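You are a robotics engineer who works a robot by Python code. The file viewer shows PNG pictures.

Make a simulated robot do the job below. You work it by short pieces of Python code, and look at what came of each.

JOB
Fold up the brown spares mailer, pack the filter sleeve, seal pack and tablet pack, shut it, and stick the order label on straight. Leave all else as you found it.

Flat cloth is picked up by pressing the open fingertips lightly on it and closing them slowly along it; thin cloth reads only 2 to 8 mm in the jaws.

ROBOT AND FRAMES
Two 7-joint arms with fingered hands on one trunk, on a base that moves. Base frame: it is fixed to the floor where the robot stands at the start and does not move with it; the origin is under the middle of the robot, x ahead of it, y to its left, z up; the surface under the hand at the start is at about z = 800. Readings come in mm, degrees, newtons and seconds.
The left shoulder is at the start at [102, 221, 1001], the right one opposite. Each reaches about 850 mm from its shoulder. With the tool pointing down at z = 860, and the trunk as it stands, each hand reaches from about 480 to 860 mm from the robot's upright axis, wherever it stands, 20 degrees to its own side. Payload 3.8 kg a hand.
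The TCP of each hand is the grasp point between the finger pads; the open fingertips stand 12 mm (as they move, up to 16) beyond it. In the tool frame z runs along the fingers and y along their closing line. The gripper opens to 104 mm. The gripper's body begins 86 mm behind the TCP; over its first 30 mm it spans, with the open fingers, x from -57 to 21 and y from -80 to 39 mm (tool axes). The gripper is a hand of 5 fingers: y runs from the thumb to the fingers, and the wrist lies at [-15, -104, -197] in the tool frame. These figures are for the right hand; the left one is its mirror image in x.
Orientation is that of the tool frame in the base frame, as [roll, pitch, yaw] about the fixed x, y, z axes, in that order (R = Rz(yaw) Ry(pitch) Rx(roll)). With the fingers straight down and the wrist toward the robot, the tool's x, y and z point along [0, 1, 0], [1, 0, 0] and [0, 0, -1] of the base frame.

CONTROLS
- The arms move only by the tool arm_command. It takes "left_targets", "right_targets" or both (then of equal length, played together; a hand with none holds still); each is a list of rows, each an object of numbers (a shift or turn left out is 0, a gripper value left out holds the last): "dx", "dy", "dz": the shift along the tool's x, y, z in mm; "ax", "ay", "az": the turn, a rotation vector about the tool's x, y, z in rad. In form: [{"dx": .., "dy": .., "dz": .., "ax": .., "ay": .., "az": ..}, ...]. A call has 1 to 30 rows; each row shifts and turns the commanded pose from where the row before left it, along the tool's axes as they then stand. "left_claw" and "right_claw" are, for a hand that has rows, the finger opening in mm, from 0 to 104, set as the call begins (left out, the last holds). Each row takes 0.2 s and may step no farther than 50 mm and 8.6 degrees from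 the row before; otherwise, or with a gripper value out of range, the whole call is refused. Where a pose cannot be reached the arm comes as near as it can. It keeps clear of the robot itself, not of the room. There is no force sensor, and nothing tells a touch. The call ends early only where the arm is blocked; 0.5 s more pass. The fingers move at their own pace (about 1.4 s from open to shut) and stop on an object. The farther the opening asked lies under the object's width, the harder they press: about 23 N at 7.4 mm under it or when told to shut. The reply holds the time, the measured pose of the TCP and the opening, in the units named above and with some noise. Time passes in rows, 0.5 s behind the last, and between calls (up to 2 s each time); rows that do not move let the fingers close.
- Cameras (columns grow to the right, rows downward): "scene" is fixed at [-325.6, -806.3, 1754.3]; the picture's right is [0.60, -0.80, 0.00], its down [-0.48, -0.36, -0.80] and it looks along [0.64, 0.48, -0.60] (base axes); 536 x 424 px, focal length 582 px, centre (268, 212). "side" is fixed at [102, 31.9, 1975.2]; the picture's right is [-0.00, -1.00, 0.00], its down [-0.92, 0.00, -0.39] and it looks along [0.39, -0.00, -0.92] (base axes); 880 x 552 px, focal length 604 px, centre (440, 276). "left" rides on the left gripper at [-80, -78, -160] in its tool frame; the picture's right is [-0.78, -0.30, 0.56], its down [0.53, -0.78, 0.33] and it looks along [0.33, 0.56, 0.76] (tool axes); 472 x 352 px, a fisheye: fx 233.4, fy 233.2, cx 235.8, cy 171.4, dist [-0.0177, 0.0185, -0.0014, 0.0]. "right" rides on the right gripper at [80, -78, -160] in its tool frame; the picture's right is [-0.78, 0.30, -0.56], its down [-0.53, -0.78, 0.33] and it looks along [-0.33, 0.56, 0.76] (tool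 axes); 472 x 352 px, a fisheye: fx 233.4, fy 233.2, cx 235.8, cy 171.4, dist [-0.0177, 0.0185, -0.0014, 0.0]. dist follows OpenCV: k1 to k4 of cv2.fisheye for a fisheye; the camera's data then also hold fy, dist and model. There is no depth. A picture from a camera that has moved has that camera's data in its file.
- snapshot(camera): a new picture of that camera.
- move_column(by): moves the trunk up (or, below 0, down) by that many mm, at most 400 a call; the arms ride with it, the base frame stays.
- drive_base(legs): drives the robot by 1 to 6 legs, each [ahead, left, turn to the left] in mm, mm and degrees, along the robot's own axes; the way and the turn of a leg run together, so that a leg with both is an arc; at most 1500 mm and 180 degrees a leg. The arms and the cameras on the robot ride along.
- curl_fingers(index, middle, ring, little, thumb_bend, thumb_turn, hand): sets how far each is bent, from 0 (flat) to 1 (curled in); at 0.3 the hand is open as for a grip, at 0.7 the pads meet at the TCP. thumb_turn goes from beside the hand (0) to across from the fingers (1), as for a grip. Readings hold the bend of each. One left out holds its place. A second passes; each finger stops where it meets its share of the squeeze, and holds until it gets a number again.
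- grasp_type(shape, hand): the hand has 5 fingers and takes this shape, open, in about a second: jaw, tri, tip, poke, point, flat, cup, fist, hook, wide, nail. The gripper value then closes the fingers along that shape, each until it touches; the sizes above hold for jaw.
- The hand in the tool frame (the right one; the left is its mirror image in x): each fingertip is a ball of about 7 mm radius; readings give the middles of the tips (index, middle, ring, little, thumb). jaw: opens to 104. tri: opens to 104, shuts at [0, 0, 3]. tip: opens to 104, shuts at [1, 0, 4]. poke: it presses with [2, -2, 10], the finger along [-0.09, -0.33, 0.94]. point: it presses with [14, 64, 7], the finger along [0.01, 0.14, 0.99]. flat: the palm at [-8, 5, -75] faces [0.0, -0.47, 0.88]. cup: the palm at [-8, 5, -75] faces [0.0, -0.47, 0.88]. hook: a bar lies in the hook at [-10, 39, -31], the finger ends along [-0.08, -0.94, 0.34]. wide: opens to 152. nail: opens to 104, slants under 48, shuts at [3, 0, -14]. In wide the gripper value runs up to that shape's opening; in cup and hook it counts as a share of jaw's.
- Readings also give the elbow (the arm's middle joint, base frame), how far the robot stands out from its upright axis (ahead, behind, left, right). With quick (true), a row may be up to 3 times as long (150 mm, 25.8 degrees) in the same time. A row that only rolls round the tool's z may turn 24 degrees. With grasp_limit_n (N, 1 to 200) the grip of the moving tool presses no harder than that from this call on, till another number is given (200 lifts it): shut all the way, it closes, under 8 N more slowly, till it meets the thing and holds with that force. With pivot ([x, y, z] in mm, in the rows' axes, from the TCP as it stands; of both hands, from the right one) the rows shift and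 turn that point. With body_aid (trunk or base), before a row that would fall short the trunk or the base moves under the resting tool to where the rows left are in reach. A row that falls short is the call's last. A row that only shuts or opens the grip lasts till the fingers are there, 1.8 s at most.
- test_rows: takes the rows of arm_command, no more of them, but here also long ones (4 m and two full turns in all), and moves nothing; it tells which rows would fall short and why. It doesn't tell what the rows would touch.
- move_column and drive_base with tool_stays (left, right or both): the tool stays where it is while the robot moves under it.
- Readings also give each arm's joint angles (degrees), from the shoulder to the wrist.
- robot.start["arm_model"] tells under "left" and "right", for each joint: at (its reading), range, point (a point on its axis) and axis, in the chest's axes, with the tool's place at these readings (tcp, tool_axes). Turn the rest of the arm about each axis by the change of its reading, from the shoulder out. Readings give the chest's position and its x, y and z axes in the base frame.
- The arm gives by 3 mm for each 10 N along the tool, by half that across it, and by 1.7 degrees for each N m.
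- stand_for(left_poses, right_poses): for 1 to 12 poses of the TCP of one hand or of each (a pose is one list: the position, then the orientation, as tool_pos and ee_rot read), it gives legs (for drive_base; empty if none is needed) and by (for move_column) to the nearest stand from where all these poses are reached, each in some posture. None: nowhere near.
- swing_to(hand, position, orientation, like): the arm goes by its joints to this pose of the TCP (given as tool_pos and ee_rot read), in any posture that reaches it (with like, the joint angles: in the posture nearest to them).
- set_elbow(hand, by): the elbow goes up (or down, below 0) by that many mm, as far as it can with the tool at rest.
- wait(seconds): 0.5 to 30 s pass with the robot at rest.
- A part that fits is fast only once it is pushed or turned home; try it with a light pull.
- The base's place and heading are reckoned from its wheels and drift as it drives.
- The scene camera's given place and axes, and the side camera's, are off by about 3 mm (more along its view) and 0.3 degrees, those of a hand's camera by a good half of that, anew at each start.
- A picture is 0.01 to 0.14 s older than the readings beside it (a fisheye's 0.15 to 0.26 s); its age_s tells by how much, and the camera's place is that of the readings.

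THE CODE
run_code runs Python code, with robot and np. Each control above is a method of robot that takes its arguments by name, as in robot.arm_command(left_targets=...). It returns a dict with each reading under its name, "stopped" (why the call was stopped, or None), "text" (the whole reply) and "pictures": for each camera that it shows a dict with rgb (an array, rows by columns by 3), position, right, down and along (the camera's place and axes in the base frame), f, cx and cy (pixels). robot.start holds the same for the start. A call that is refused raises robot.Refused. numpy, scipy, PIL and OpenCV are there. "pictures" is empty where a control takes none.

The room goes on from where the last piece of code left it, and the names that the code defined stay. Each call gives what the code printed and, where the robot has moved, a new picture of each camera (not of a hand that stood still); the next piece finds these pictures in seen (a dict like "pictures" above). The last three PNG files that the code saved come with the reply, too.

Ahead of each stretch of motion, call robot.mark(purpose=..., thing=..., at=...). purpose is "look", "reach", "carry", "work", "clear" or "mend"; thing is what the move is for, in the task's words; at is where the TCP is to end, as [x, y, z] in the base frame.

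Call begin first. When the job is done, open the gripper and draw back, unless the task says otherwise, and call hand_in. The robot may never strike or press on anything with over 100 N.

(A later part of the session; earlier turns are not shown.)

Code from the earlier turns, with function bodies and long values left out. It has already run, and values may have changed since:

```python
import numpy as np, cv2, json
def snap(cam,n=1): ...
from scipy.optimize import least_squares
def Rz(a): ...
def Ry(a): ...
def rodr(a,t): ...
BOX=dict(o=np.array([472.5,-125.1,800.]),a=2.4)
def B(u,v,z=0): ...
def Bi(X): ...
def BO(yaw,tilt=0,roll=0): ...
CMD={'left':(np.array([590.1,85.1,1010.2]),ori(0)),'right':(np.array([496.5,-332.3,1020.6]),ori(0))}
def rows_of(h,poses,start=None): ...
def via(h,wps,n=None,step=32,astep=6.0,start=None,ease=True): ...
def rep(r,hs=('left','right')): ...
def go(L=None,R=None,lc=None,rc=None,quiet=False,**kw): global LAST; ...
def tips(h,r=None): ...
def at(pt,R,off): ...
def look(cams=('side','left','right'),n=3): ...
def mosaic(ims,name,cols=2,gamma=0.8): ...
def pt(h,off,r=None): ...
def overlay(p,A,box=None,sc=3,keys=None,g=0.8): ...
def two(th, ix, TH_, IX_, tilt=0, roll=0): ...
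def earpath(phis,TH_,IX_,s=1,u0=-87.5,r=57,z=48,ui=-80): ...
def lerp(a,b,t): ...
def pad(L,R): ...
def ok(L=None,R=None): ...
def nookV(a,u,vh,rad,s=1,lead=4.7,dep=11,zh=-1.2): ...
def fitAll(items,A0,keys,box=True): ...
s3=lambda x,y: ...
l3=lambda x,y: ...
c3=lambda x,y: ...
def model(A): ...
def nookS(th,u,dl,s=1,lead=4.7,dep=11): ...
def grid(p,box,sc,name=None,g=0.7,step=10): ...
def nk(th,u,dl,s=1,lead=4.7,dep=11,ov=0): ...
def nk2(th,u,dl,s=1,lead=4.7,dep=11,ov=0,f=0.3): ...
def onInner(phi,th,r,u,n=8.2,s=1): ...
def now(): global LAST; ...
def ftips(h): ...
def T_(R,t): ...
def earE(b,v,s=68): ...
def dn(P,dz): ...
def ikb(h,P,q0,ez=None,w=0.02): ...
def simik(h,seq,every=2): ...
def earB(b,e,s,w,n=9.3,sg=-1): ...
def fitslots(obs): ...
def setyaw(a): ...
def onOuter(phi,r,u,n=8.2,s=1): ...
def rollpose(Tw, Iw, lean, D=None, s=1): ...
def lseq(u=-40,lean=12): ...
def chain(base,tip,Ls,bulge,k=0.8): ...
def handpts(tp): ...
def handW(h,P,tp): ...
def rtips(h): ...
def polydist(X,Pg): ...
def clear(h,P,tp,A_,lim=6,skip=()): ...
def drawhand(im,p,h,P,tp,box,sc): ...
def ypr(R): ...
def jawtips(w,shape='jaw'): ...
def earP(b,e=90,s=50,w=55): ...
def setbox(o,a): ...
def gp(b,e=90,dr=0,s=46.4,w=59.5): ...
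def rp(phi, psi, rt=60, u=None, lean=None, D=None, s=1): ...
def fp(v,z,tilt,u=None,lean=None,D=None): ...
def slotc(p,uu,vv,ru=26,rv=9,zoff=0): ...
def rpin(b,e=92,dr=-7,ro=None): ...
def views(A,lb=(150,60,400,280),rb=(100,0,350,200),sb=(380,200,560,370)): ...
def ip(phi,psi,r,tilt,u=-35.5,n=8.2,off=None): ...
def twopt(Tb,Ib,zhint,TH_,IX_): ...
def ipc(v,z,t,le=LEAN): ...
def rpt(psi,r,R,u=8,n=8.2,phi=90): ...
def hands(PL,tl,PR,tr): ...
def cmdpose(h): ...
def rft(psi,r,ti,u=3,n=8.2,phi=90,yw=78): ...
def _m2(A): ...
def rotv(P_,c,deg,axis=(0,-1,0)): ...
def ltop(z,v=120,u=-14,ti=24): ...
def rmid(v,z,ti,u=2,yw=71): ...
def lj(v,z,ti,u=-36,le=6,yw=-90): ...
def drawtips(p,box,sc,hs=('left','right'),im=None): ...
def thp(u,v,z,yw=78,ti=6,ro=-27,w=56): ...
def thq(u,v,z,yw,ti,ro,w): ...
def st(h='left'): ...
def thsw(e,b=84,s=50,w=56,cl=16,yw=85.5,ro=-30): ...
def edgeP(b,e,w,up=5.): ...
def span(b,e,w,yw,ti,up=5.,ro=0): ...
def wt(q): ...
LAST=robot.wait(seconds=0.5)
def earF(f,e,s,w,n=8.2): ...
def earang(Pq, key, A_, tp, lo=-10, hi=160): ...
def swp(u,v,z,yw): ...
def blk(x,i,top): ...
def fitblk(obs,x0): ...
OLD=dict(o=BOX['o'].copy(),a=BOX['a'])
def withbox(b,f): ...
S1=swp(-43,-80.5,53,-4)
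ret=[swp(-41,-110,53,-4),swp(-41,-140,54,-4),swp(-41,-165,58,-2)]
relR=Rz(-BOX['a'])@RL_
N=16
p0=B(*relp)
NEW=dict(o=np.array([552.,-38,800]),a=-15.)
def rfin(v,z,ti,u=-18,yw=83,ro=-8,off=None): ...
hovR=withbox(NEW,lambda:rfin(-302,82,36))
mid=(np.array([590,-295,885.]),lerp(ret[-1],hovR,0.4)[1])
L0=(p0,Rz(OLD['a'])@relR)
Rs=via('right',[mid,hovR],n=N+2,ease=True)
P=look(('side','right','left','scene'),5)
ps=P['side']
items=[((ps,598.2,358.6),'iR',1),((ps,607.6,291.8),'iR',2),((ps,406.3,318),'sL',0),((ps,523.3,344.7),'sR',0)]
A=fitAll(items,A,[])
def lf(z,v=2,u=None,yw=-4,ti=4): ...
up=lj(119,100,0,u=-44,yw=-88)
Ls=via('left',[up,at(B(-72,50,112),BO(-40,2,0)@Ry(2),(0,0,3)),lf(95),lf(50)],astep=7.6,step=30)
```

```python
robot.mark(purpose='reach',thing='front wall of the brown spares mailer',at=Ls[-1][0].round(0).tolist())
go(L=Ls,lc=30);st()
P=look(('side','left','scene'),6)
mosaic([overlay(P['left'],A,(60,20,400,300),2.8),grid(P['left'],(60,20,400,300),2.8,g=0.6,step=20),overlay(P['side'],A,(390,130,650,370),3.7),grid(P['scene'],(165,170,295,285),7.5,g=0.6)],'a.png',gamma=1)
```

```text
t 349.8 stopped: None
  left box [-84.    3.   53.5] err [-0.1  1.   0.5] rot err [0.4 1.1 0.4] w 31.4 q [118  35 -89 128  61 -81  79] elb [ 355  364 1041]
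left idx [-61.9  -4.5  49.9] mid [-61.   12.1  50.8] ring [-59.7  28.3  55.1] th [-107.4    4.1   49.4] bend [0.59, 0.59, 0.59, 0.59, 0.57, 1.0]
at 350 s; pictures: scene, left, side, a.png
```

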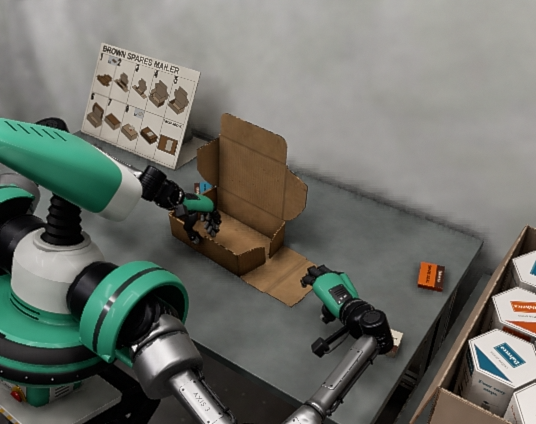

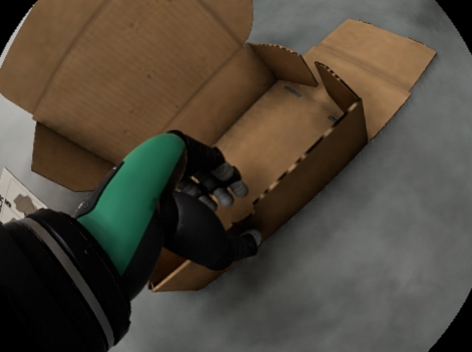

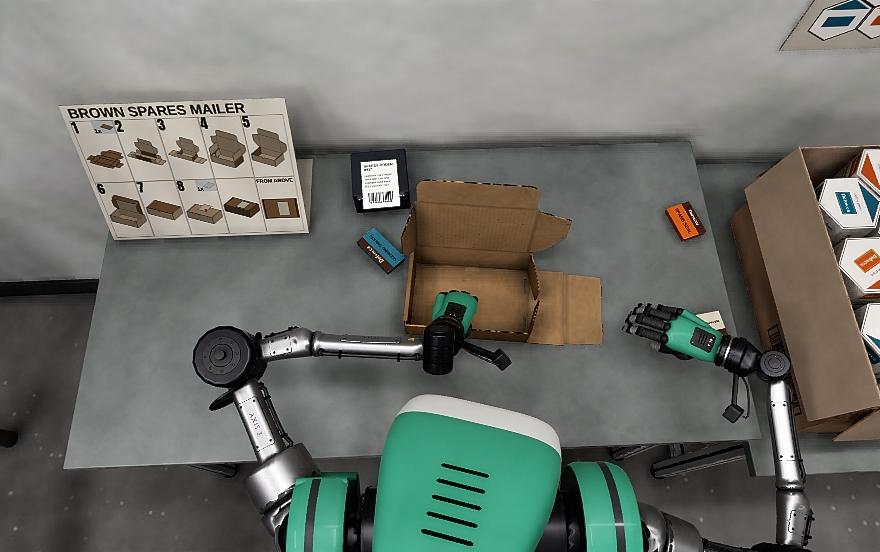

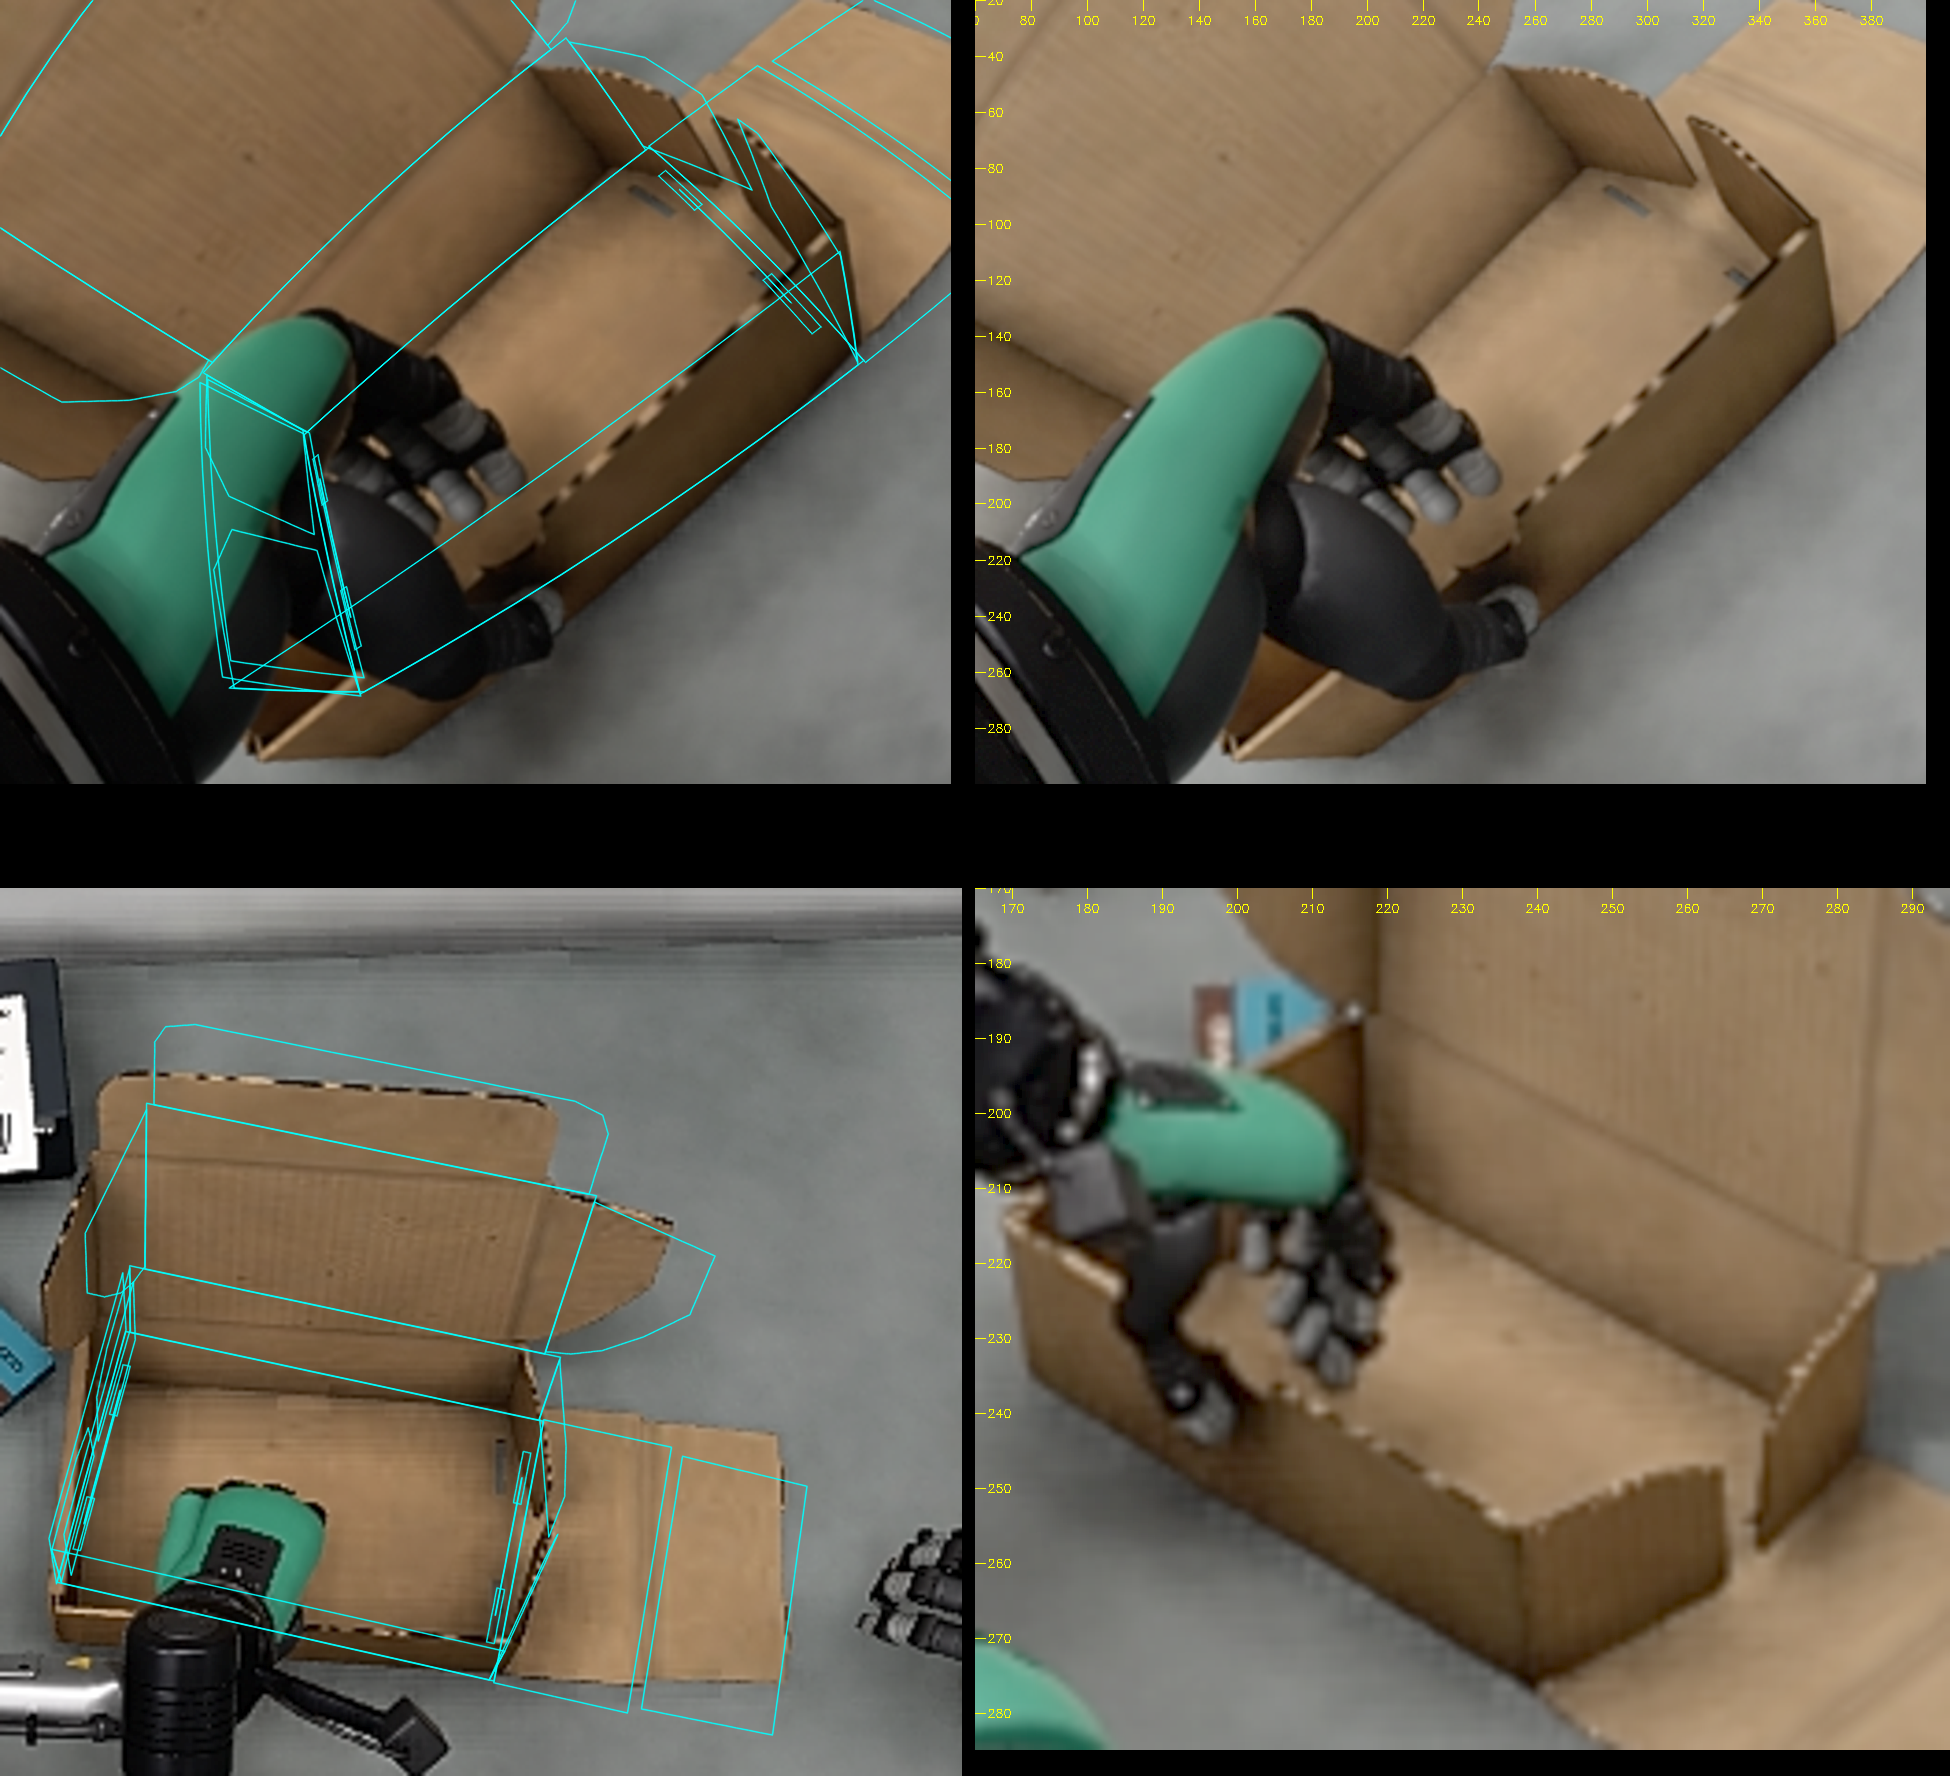

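```python
ps,pl=P['side'],P['left']
mosaic([grid(ps,(395,250,475,345),9,g=0.75),grid(ps,(510,245,615,355),8,g=0.75)],'a.png',gamma=1)
items=[((ps,601.6,344.8),'iR',1),((ps,600.2,278),'iR',2),((ps,404.2,333.5),'sL',0),((ps,526,342.3),'sR',0),((ps,525.6,286.4),'slotRc',1),((pl,293,92),'slotRc',1),((pl,367.5,143),'sR',0)]
A=fitAll(items,A,[]);st()
```

```text
{'o': array([541.6, -26.3, 800. ]), 'a': np.float64(-4.829845422423309)} {'dL': 76, 'b': 85.2, 'l': -0.5, 'f': 85, 'efL': 90, 'efR': 77, 'ebL': 90, 'iL': 180, 'sL': 90, 'ebR': 77} res [-0.2  0.6 -0.3 -0.1  0.5 -0.8 -0.   0.  -0.9 -0.2 -0.3  0.5  0.9 -0.5]
left idx [-49.7  -3.4  49.9] mid [-46.4  12.9  50.8] ring [-42.7  28.8  55.1] th [-93.4  12.   49.4] bend [0.59, 0.59, 0.59, 0.59, 0.57, 1.0]
at 350 s; pictures: a.png
```

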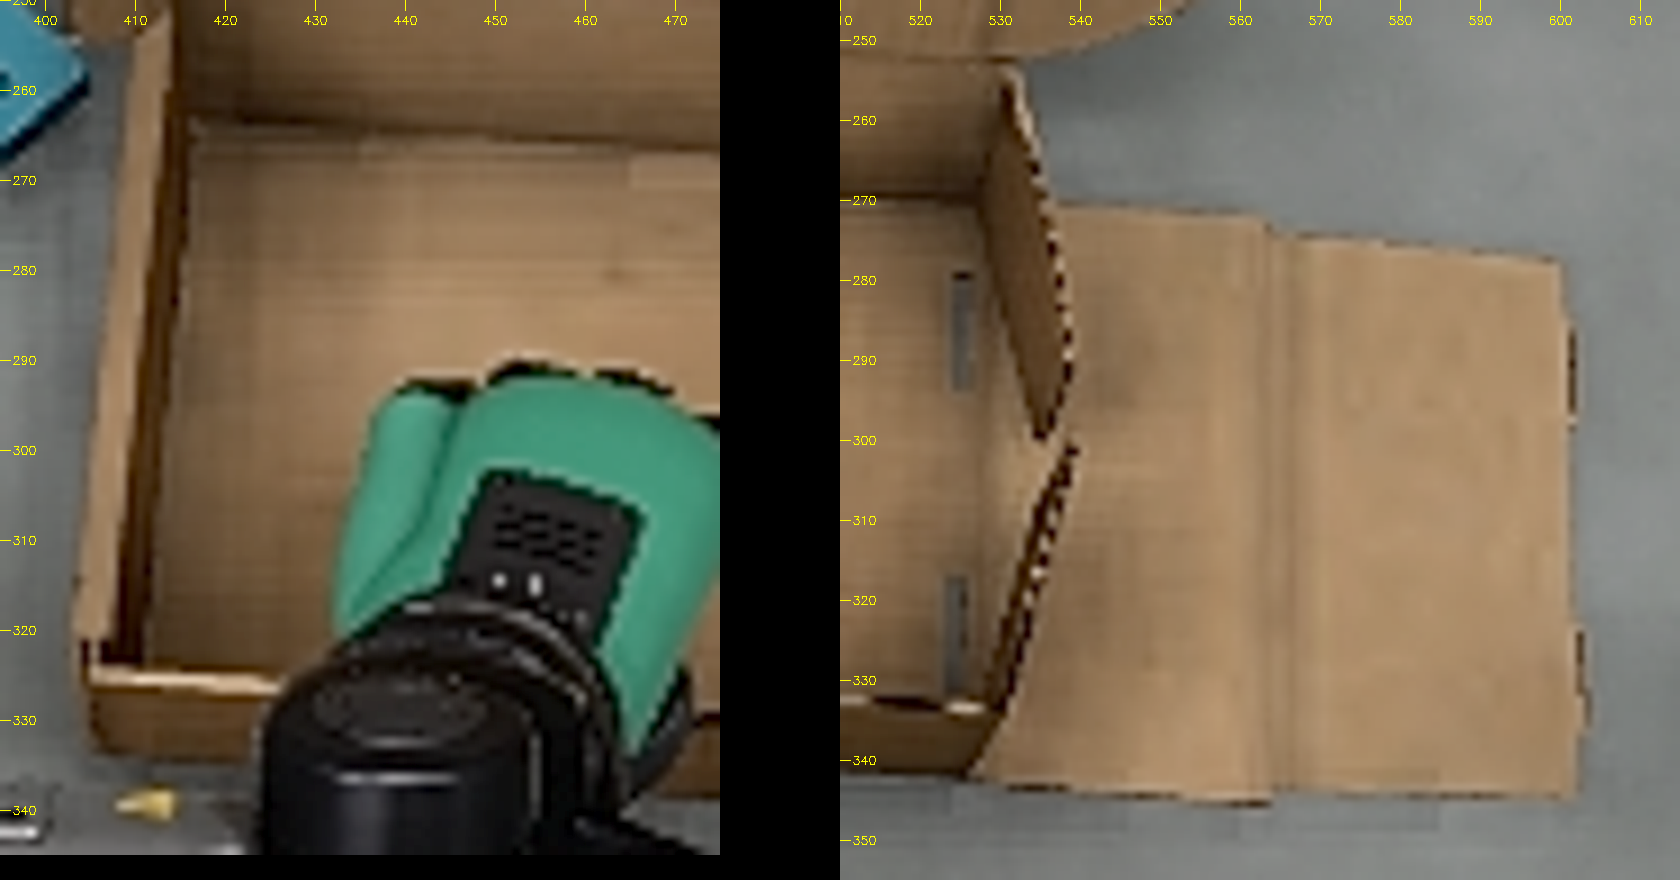

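```python
Lp=lf(50,v=3)
robot.mark(purpose='reach',thing='front wall of the brown spares mailer',at=Lp[0].round(0).tolist())
go(L=via('left',[Lp],n=3),lc=0)
go(L=[Lp]);st()
print(rtips('left'))
P=look(('side','left'),5)
mosaic([overlay(P['left'],A,(60,20,400,300),2.8,keys=['f','slotR','sR','iR','efR','ebR']),overlay(P['side'],A,(390,160,650,370),3.7)],'a.png',gamma=1)
```

```text
t 350.9 stopped: None
  left box [-82.4   3.9  54.2] err [1.3 0.8 1.2] rot err [0.1 1.  0.4] w 4.0 q [119  31 -89 129  60 -89  90] elb [ 365  342 1046]
t 351.6 stopped: None
  left box [-82.4   3.9  54. ] err [1.3 0.8 1. ] rot err [0.2 1.  0.3] w 0.1 q [119  31 -90 129  60 -89  90] elb [ 365  342 1046]
left idx [-76.3  -4.3  49.9] mid [-77.4  14.   50. ] ring [-77.3  31.5  53.2] th [-89.7   3.4  50.4] bend [0.7, 0.71, 0.71, 0.72, 0.7, 1.0]
[[  7.8   6.4   4.4]
 [-10.4   4.1   4.2]
 [-27.8   3.3   1. ]
 [-41.9   3.  -11.8]
 [  1.   -7.4   3.2]]
at 352 s; pictures: scene, left, side, a.png
```

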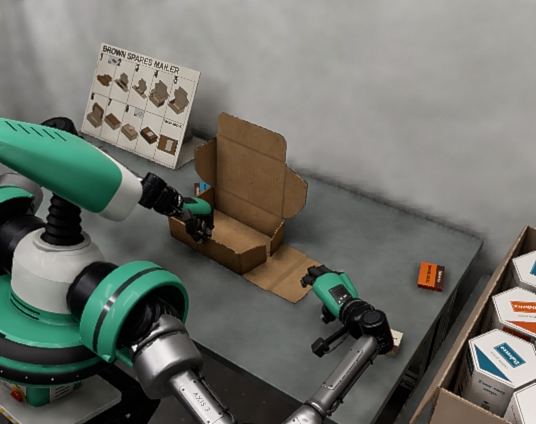

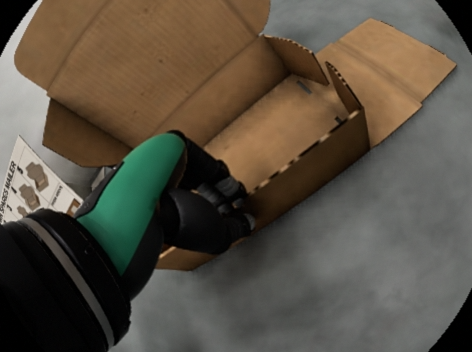

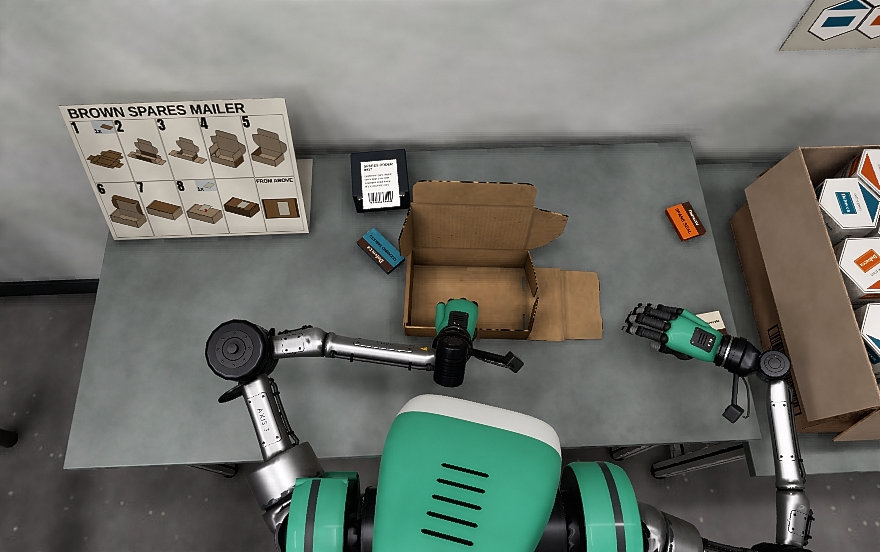

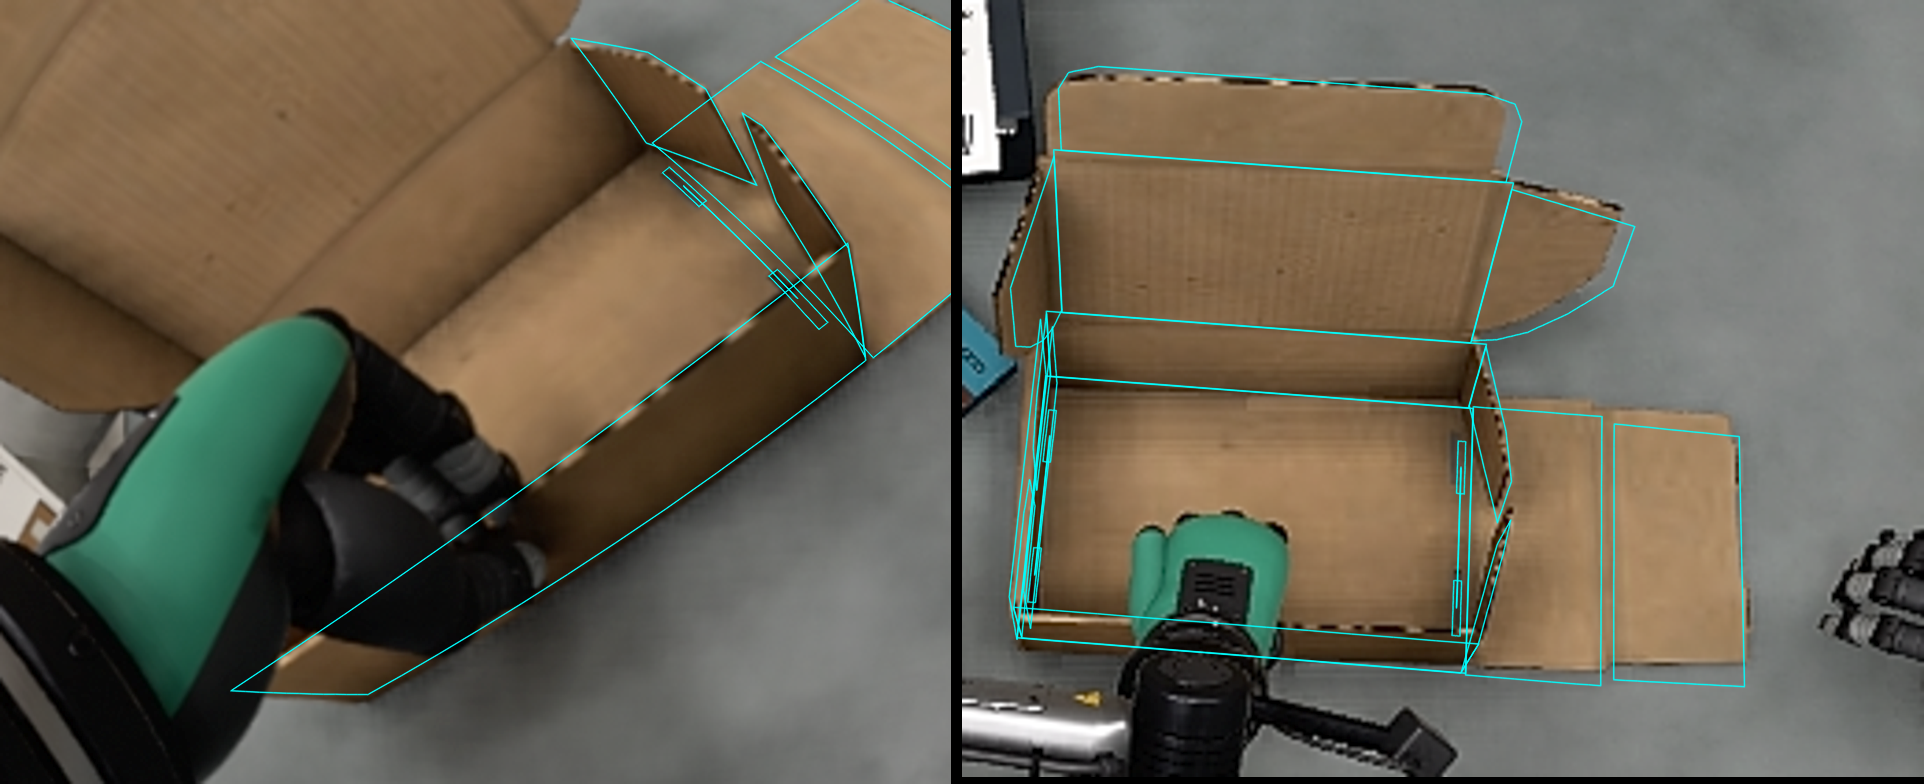

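```python
ps=P['side']
A=fitAll([((ps,601.2,339.3),'iR',1),((ps,598,272.5),'iR',2),((ps,405.2,335.2),'sL',0),((ps,523.5,283.7),'slotRc',1)],A,[])
relp=Bi(CMD['left'][0]);relR=Rz(-BOX['a'])@CMD['left'][1];print(relp)
p0=CMD['left'][0].copy();a0=BOX['a'];p1=p0+np.array([8,0,0])
def boxat(s_): 
    a_=a0+(-15-a0)*s_;return dict(o=p0+(p1-p0)*s_-Rz(a_)@relp,a=a_)
def ltip(beta,dz=0): 
    q=rotv((B(*relp),Rz(BOX['a'])@relR),(0,124.2,-2.3),-beta,(1,0,0));return (q[0]+[0,0,dz],q[1])
Ls=[withbox(boxat(s_),lambda:ltip(be)) for s_,be in [(0.12,0),(0.4,0.3),(0.72,1.5),(0.93,4),(1,7.5),(1,11),(1,14),(1,16)]]
print(ok(L=Ls))
robot.mark(purpose='work',thing='right side wall of the brown spares mailer',at=Ls[-1][0].round(0).tolist())
go(L=Ls);BOX.update(boxat(1));print(BOX,rtips('left'))
def tiltM(beta):
    Q=rodr(np.array([1.,0,0]),np.radians(-beta));c=np.array([0,124.2,-2.3]);return lambda X:(np.atleast_2d(X)-c)@Q.T+c
_model0=model
def model(A):
    O=_model0(A)
    if A.get('tb') or A.get('tp'):
        f=tiltM(A.get('tb',0));Qp=rodr(np.array([0,1.,0]),np.radians(A.get('tp',0)));c=np.array([80,0,-2.3]);O={k:f((v-c)@Qp.T+c) for k,v in O.items()}
    return O
A['tb']=16
P=look(('side','left','right','scene'),5)
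mosaic([overlay(P['right'],A,(60,0,400,300),2.8),overlay(P['side'],A,(370,160,650,370),3.4),overlay(P['left'],A,(130,0,470,300),2.8,keys=['f','slotR','sR','iR','efR','ebR']),grid(P['scene'],(150,100,370,330),3.7,g=0.7,step=20)],'a.png',gamma=1)
```

```text
{'o': array([542.2, -24.8, 800. ]), 'a': np.float64(-2.4004404274801794)} {'dL': 76, 'b': 85.2, 'l': -0.5, 'f': 85, 'efL': 90, 'efR': 77, 'ebL': 90, 'iL': 180, 'sL': 90, 'ebR': 77} res [ 0.7  0.4 -0.6 -0.1  0.2 -0.3 -0.4 -0. ]
[-84.1   5.   53. ]
True
t 353.7 stopped: None
  left box [-72.   26.   83.6] err [-0.2  1.3 -0.1] rot err [0.3 1.4 0.4] w 0.1 q [113  50 -82 132  68 -65  73] elb [ 309  425 1020]
{'o': array([546.3, -42.9, 800. ]), 'a': np.float64(-15.0)} [[  4.2   7.    3.8]
 [-11.1   3.2   3.3]
 [-27.   -2.4  -0.7]
 [-42.3   1.6 -11.9]
 [  2.1  -6.    2.1]]
at 354 s; pictures: scene, left, side, a.png
```

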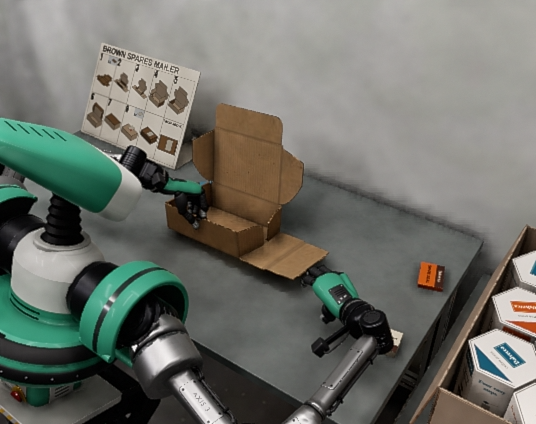

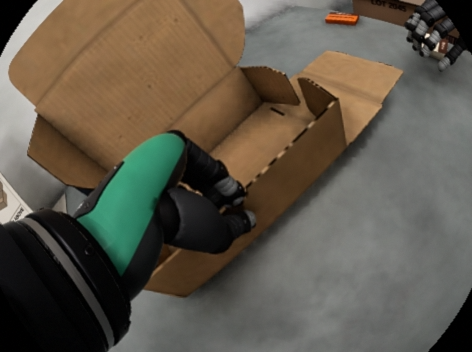

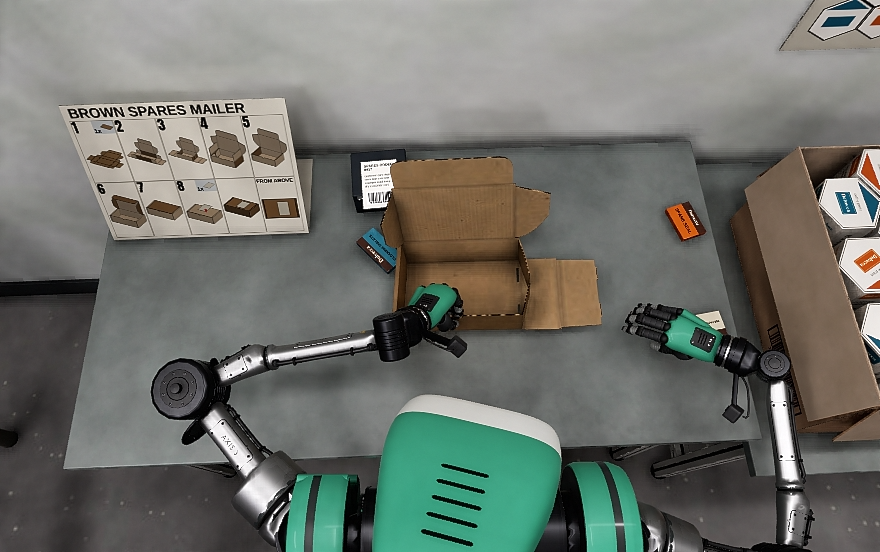

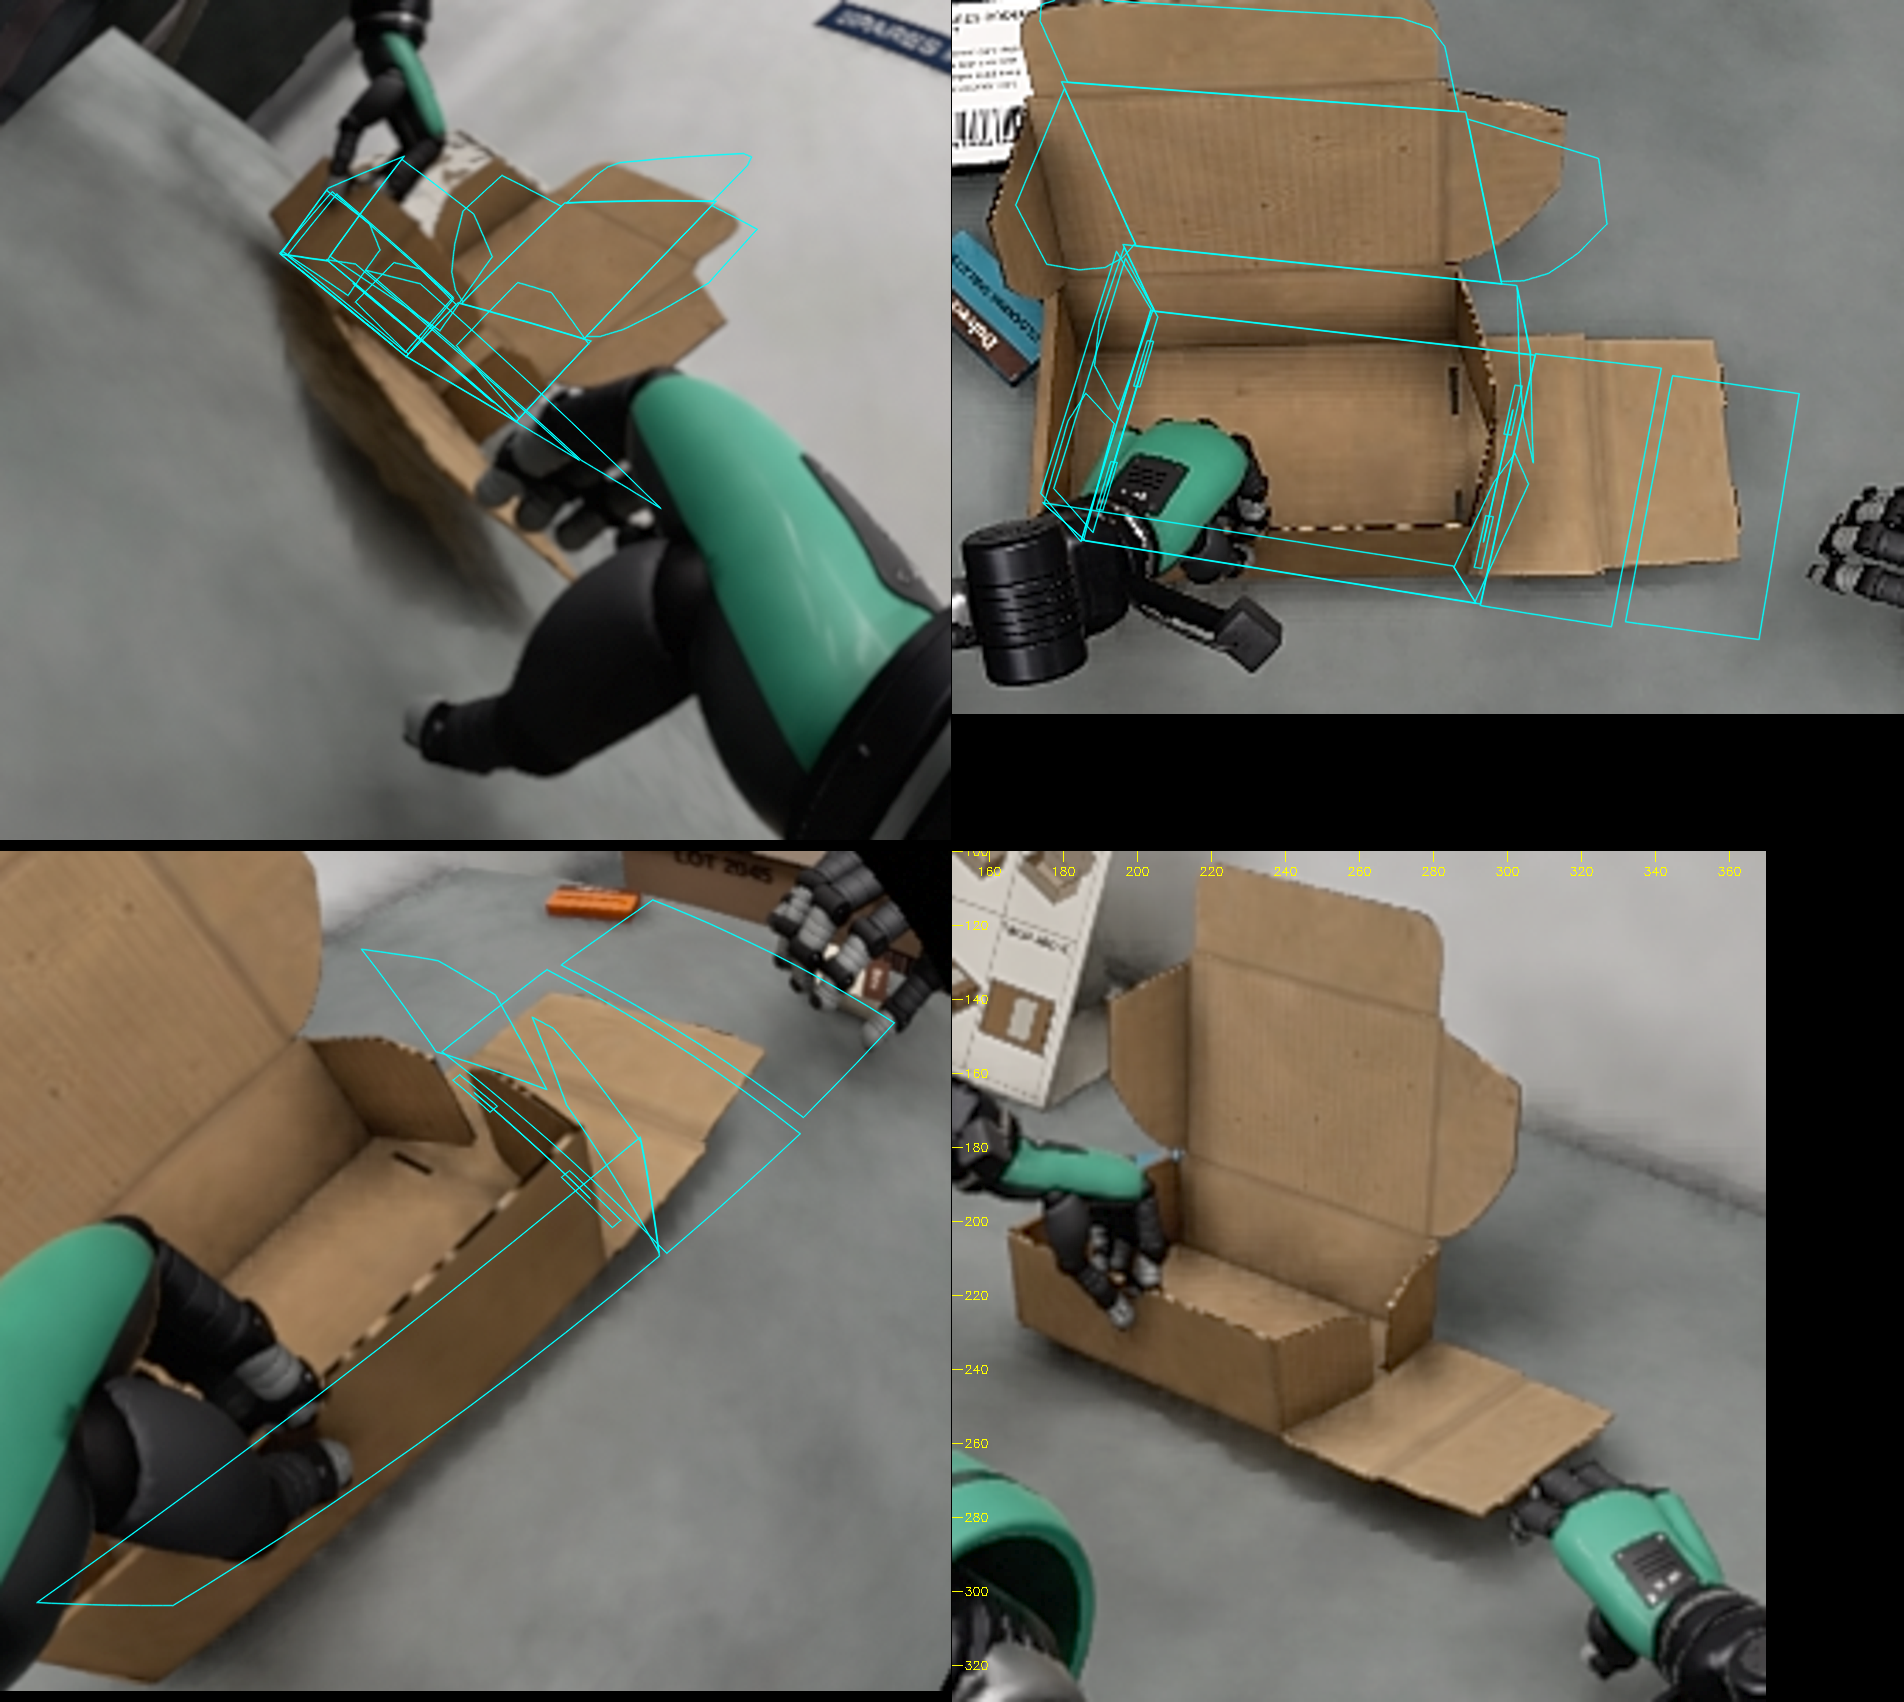

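```python
ps,pc,pl,pr=P['side'],P['scene'],P['left'],P['right']
items=[((ps,601.7,323.7),'iR',1),((ps,594.2,260),'iR',2),((ps,561.7,328.7),'sR',1),((ps,556,258),'sR',2),((ps,517.7,275),'slotRc',1),((ps,550.6,193.8),'dR',None),
((pc,292.7,279.6),'iR',1),((pc,328.8,253),'iR',2),((pc,239,258.5),'sR',0),((pc,168,228.5),'sL',0),((pc,165.3,203.5),'f',2),((pl,403.3,71.8),'iR',1),((pl,327,51),'iR',2),((pl,381.5,103.5),'sR',1),((pl,186,296.5),'sL',0),((pl,277.5,111.5),'slotRc',1)]
items=[i for i in items if i[2] is not None]
A.update(tb=9,tp=4,sR=0,iR=0)
A=fitAll(items,A,['tb','tp','sR'])
print(model(A)['iR'].round(0),model(A)['base'].round(0));st();print(tips('right'))
print(np.array([B(*x) for x in model(A)['base']]).round(0))
```

```text
{'o': array([545.2, -14. , 800. ]), 'a': np.float64(-0.8668291052332598)} {'dL': 76, 'b': 85.2, 'l': -0.5, 'f': 85, 'efL': 90, 'efR': 77, 'ebL': 90, 'iL': 180, 'sL': 90, 'ebR': 77, 'tb': 5.6, 'tp': 7.5, 'sR': 0.1, 'iR': 0} res [ 0.5  1.2  0.2 -0.  -0.  -0.3 -0.1  0.6  0.4  0.4  0.8  0.6  0.8  0.1  1.   0.4 -0.2 -0.9 -0.5 -0.1  0.1 -0.4 -1.1 -0.7  0.2  1.3 -0.9  0.7 -0.7 -0.9]
[[ -74. -200.   52.]
 [ -72. -270.   59.]
 [  74. -272.   40.]
 [  76. -202.   33.]] [[ -77. -120.   45.]
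 [  79. -122.   24.]
 [  79.  123.    0.]
 [ -77.  125.   21.]]
left idx [-68.9  10.   81.6] mid [-67.5  25.2  77.6] ring [-67.4  42.5  76.6] th [-80.5  16.5  81.7] bend [0.7, 0.71, 0.73, 0.72, 0.7, 1.0]
[[ -88.4 -308.4   82.1]
 [ -73.2 -315.9   83.5]
 [ -60.8 -324.7   89.4]
 [ -49.6 -336.3  101.5]
 [-106.6 -372.5   36.8]]
[[ 466. -132.  845.]
 [ 623. -137.  824.]
 [ 626.  108.  800.]
 [ 470.  112.  821.]]
at 354 s; pictures: none, as the robot has not moved
```

```python
def tf(X,A_=None):
    A_=A_ or A;Qp=rodr(np.array([0,1.,0]),np.radians(A_.get('tp',0)));c=np.array([80,0,-2.3]);return tiltM(A_.get('tb',0))((np.atleast_2d(X)-c)@Qp.T+c)[0]
def tfi(Y,A_=None):
    return least_squares(lambda x:tf(x,A_)-Y,Y).x
print('left pinch on box',tfi(pt('left',(0,0,3))))
CW=40;JT=jawtips(CW);PGJ=np.array([0,0,3.])
G=tf([-32,-250,-1.15]);print(G)
def rg(X,ti,yw=72,ro=-4): return at(B(*X),BO(yw,ti,ro),PGJ)
grab=rg(G+[0,0,2],42)
pre=rg(G+[-12,-45,4],42)
for nm_,q in (('pre',pre),('mid',lerp(pre,grab,0.6)),('grab',grab)):
    print(nm_,np.array([Bi(q[0]+q[1]@t) for t in JT]).round(0).tolist(),clear('right',q,JT,A,8),(q[0]+q[1]@np.array([-15,-104,-197])).round(0))
print(robot.test_rows(right_targets=rows_of('right',[pre,grab]))['text'][:300])
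```

```text
left pinch on box [-82.2   8.7  49.1]
[ -30.9 -246.7   49.9]
pre [[-42.0, -270.0, 71.0], [-26.0, -276.0, 72.0], [-12.0, -283.0, 76.0], [-2.0, -298.0, 88.0], [-49.0, -312.0, 35.0]] [] [ 430. -505.  933.]
mid [[-35.0, -243.0, 70.0], [-19.0, -249.0, 71.0], [-4.0, -256.0, 75.0], [6.0, -271.0, 87.0], [-42.0, -285.0, 34.0]] [] [ 438. -479.  932.]
grab [[-30.0, -225.0, 69.0], [-14.0, -231.0, 70.0], [0.0, -238.0, 74.0], [10.0, -253.0, 86.0], [-37.0, -267.0, 33.0]] [] [ 443. -461.  931.]
every row is in reach
right fingertips at the last pose, as now bent (base frame): [[516.0, -229.0, 879.0], [532.0, -235.0, 880.0], [546.0, -243.0, 884.0], [558.0, -255.0, 895.0], [503.0, -289.0, 827.0]]
at 354 s; pictures: scene, side
```

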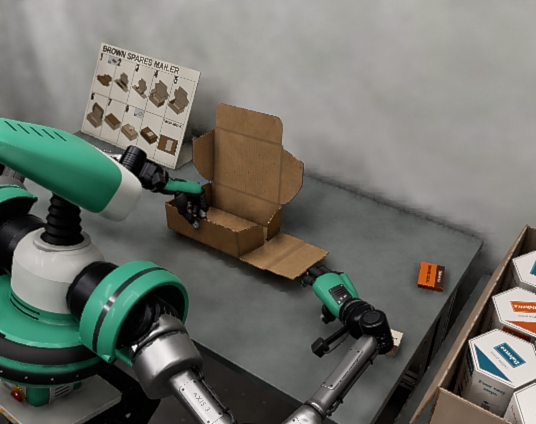

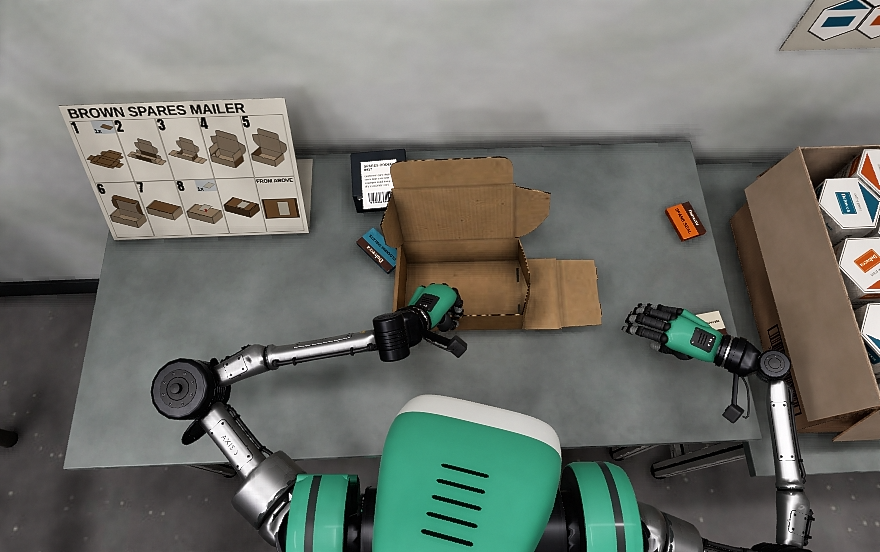

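```python
robot.mark(purpose='reach',thing='right side wall of the brown spares mailer',at=grab[0].round(0).tolist())
go(R=via('right',[pre,grab],n=6),rc=40);print(tips('right'))
pr=snap('right',4)
overlay(pr,A,(100,60,400,330),3.5,keys=['sR','iR']).save('a.png')
```

```text
t 355.4 stopped: None
  right box [ -31.  -248.5   55.3] err [0.7 0.  1.2] rot err [-0.5  0.1  0.3] w 38.2 q [ -6  86  16 105 165 -53 -93] elb [ 122 -514  976]
[[ -29.9 -225.5   69.8]
 [ -13.4 -230.7   70.8]
 [   0.4 -238.8   75.5]
 [  12.8 -249.9   85.7]
 [ -36.4 -266.    34.8]]
at 355 s; pictures: scene, right, side, a.png
```

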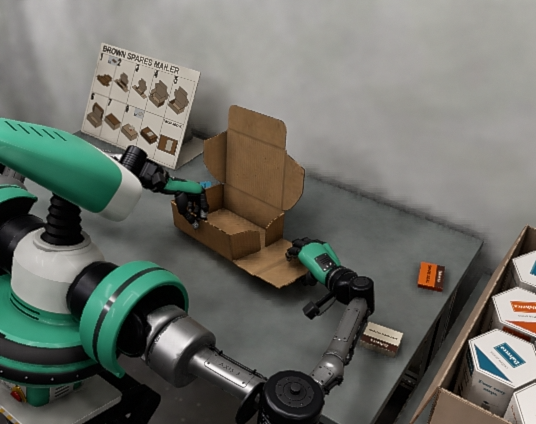

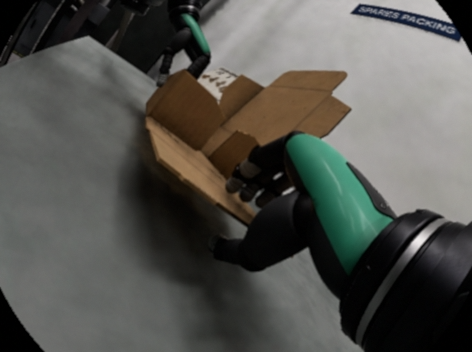

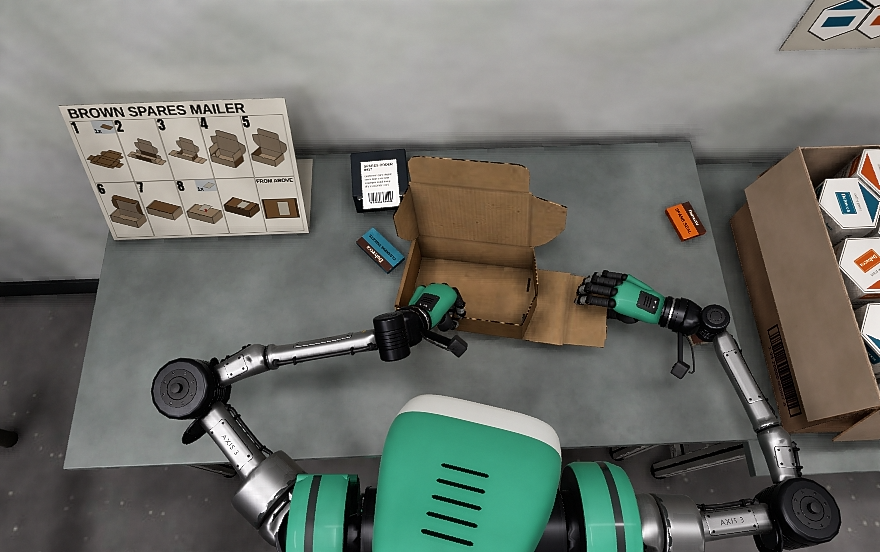

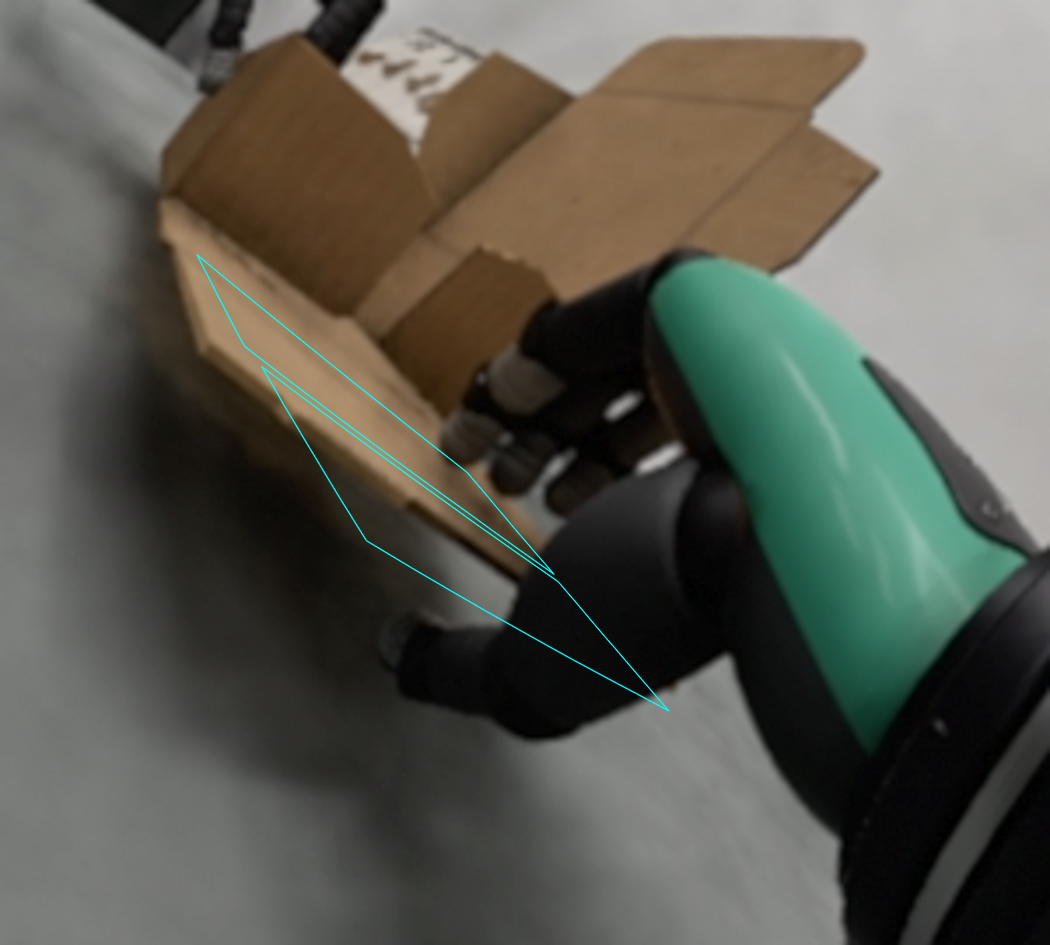

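```python
P=look(('side','left','right','scene'),6)
mosaic([grid(P['side'],(500,240,630,360),7.5,g=0.75),grid(P['scene'],(165,190,325,300),6,g=0.7),grid(P['left'],(250,20,440,190),5,g=0.7),grid(P['right'],(130,70,270,230),5.5,g=0.65)],'a.png',gamma=1)
print(rtips('left'),ftips('left'))
```

```text
[[  8.4   6.2   3.9]
 [-10.5   2.4   4.5]
 [-26.7  -0.3   0.4]
 [-42.3   1.6 -11.9]
 [  0.4  -7.8   2.6]] [[-70.3   5.   83. ]
 [-67.5  23.   77. ]
 [-64.8  41.1  76. ]
 [-58.   56.2  84. ]
 [-80.4  15.8  81. ]]
at 355 s; pictures: scene, side, a.png
```

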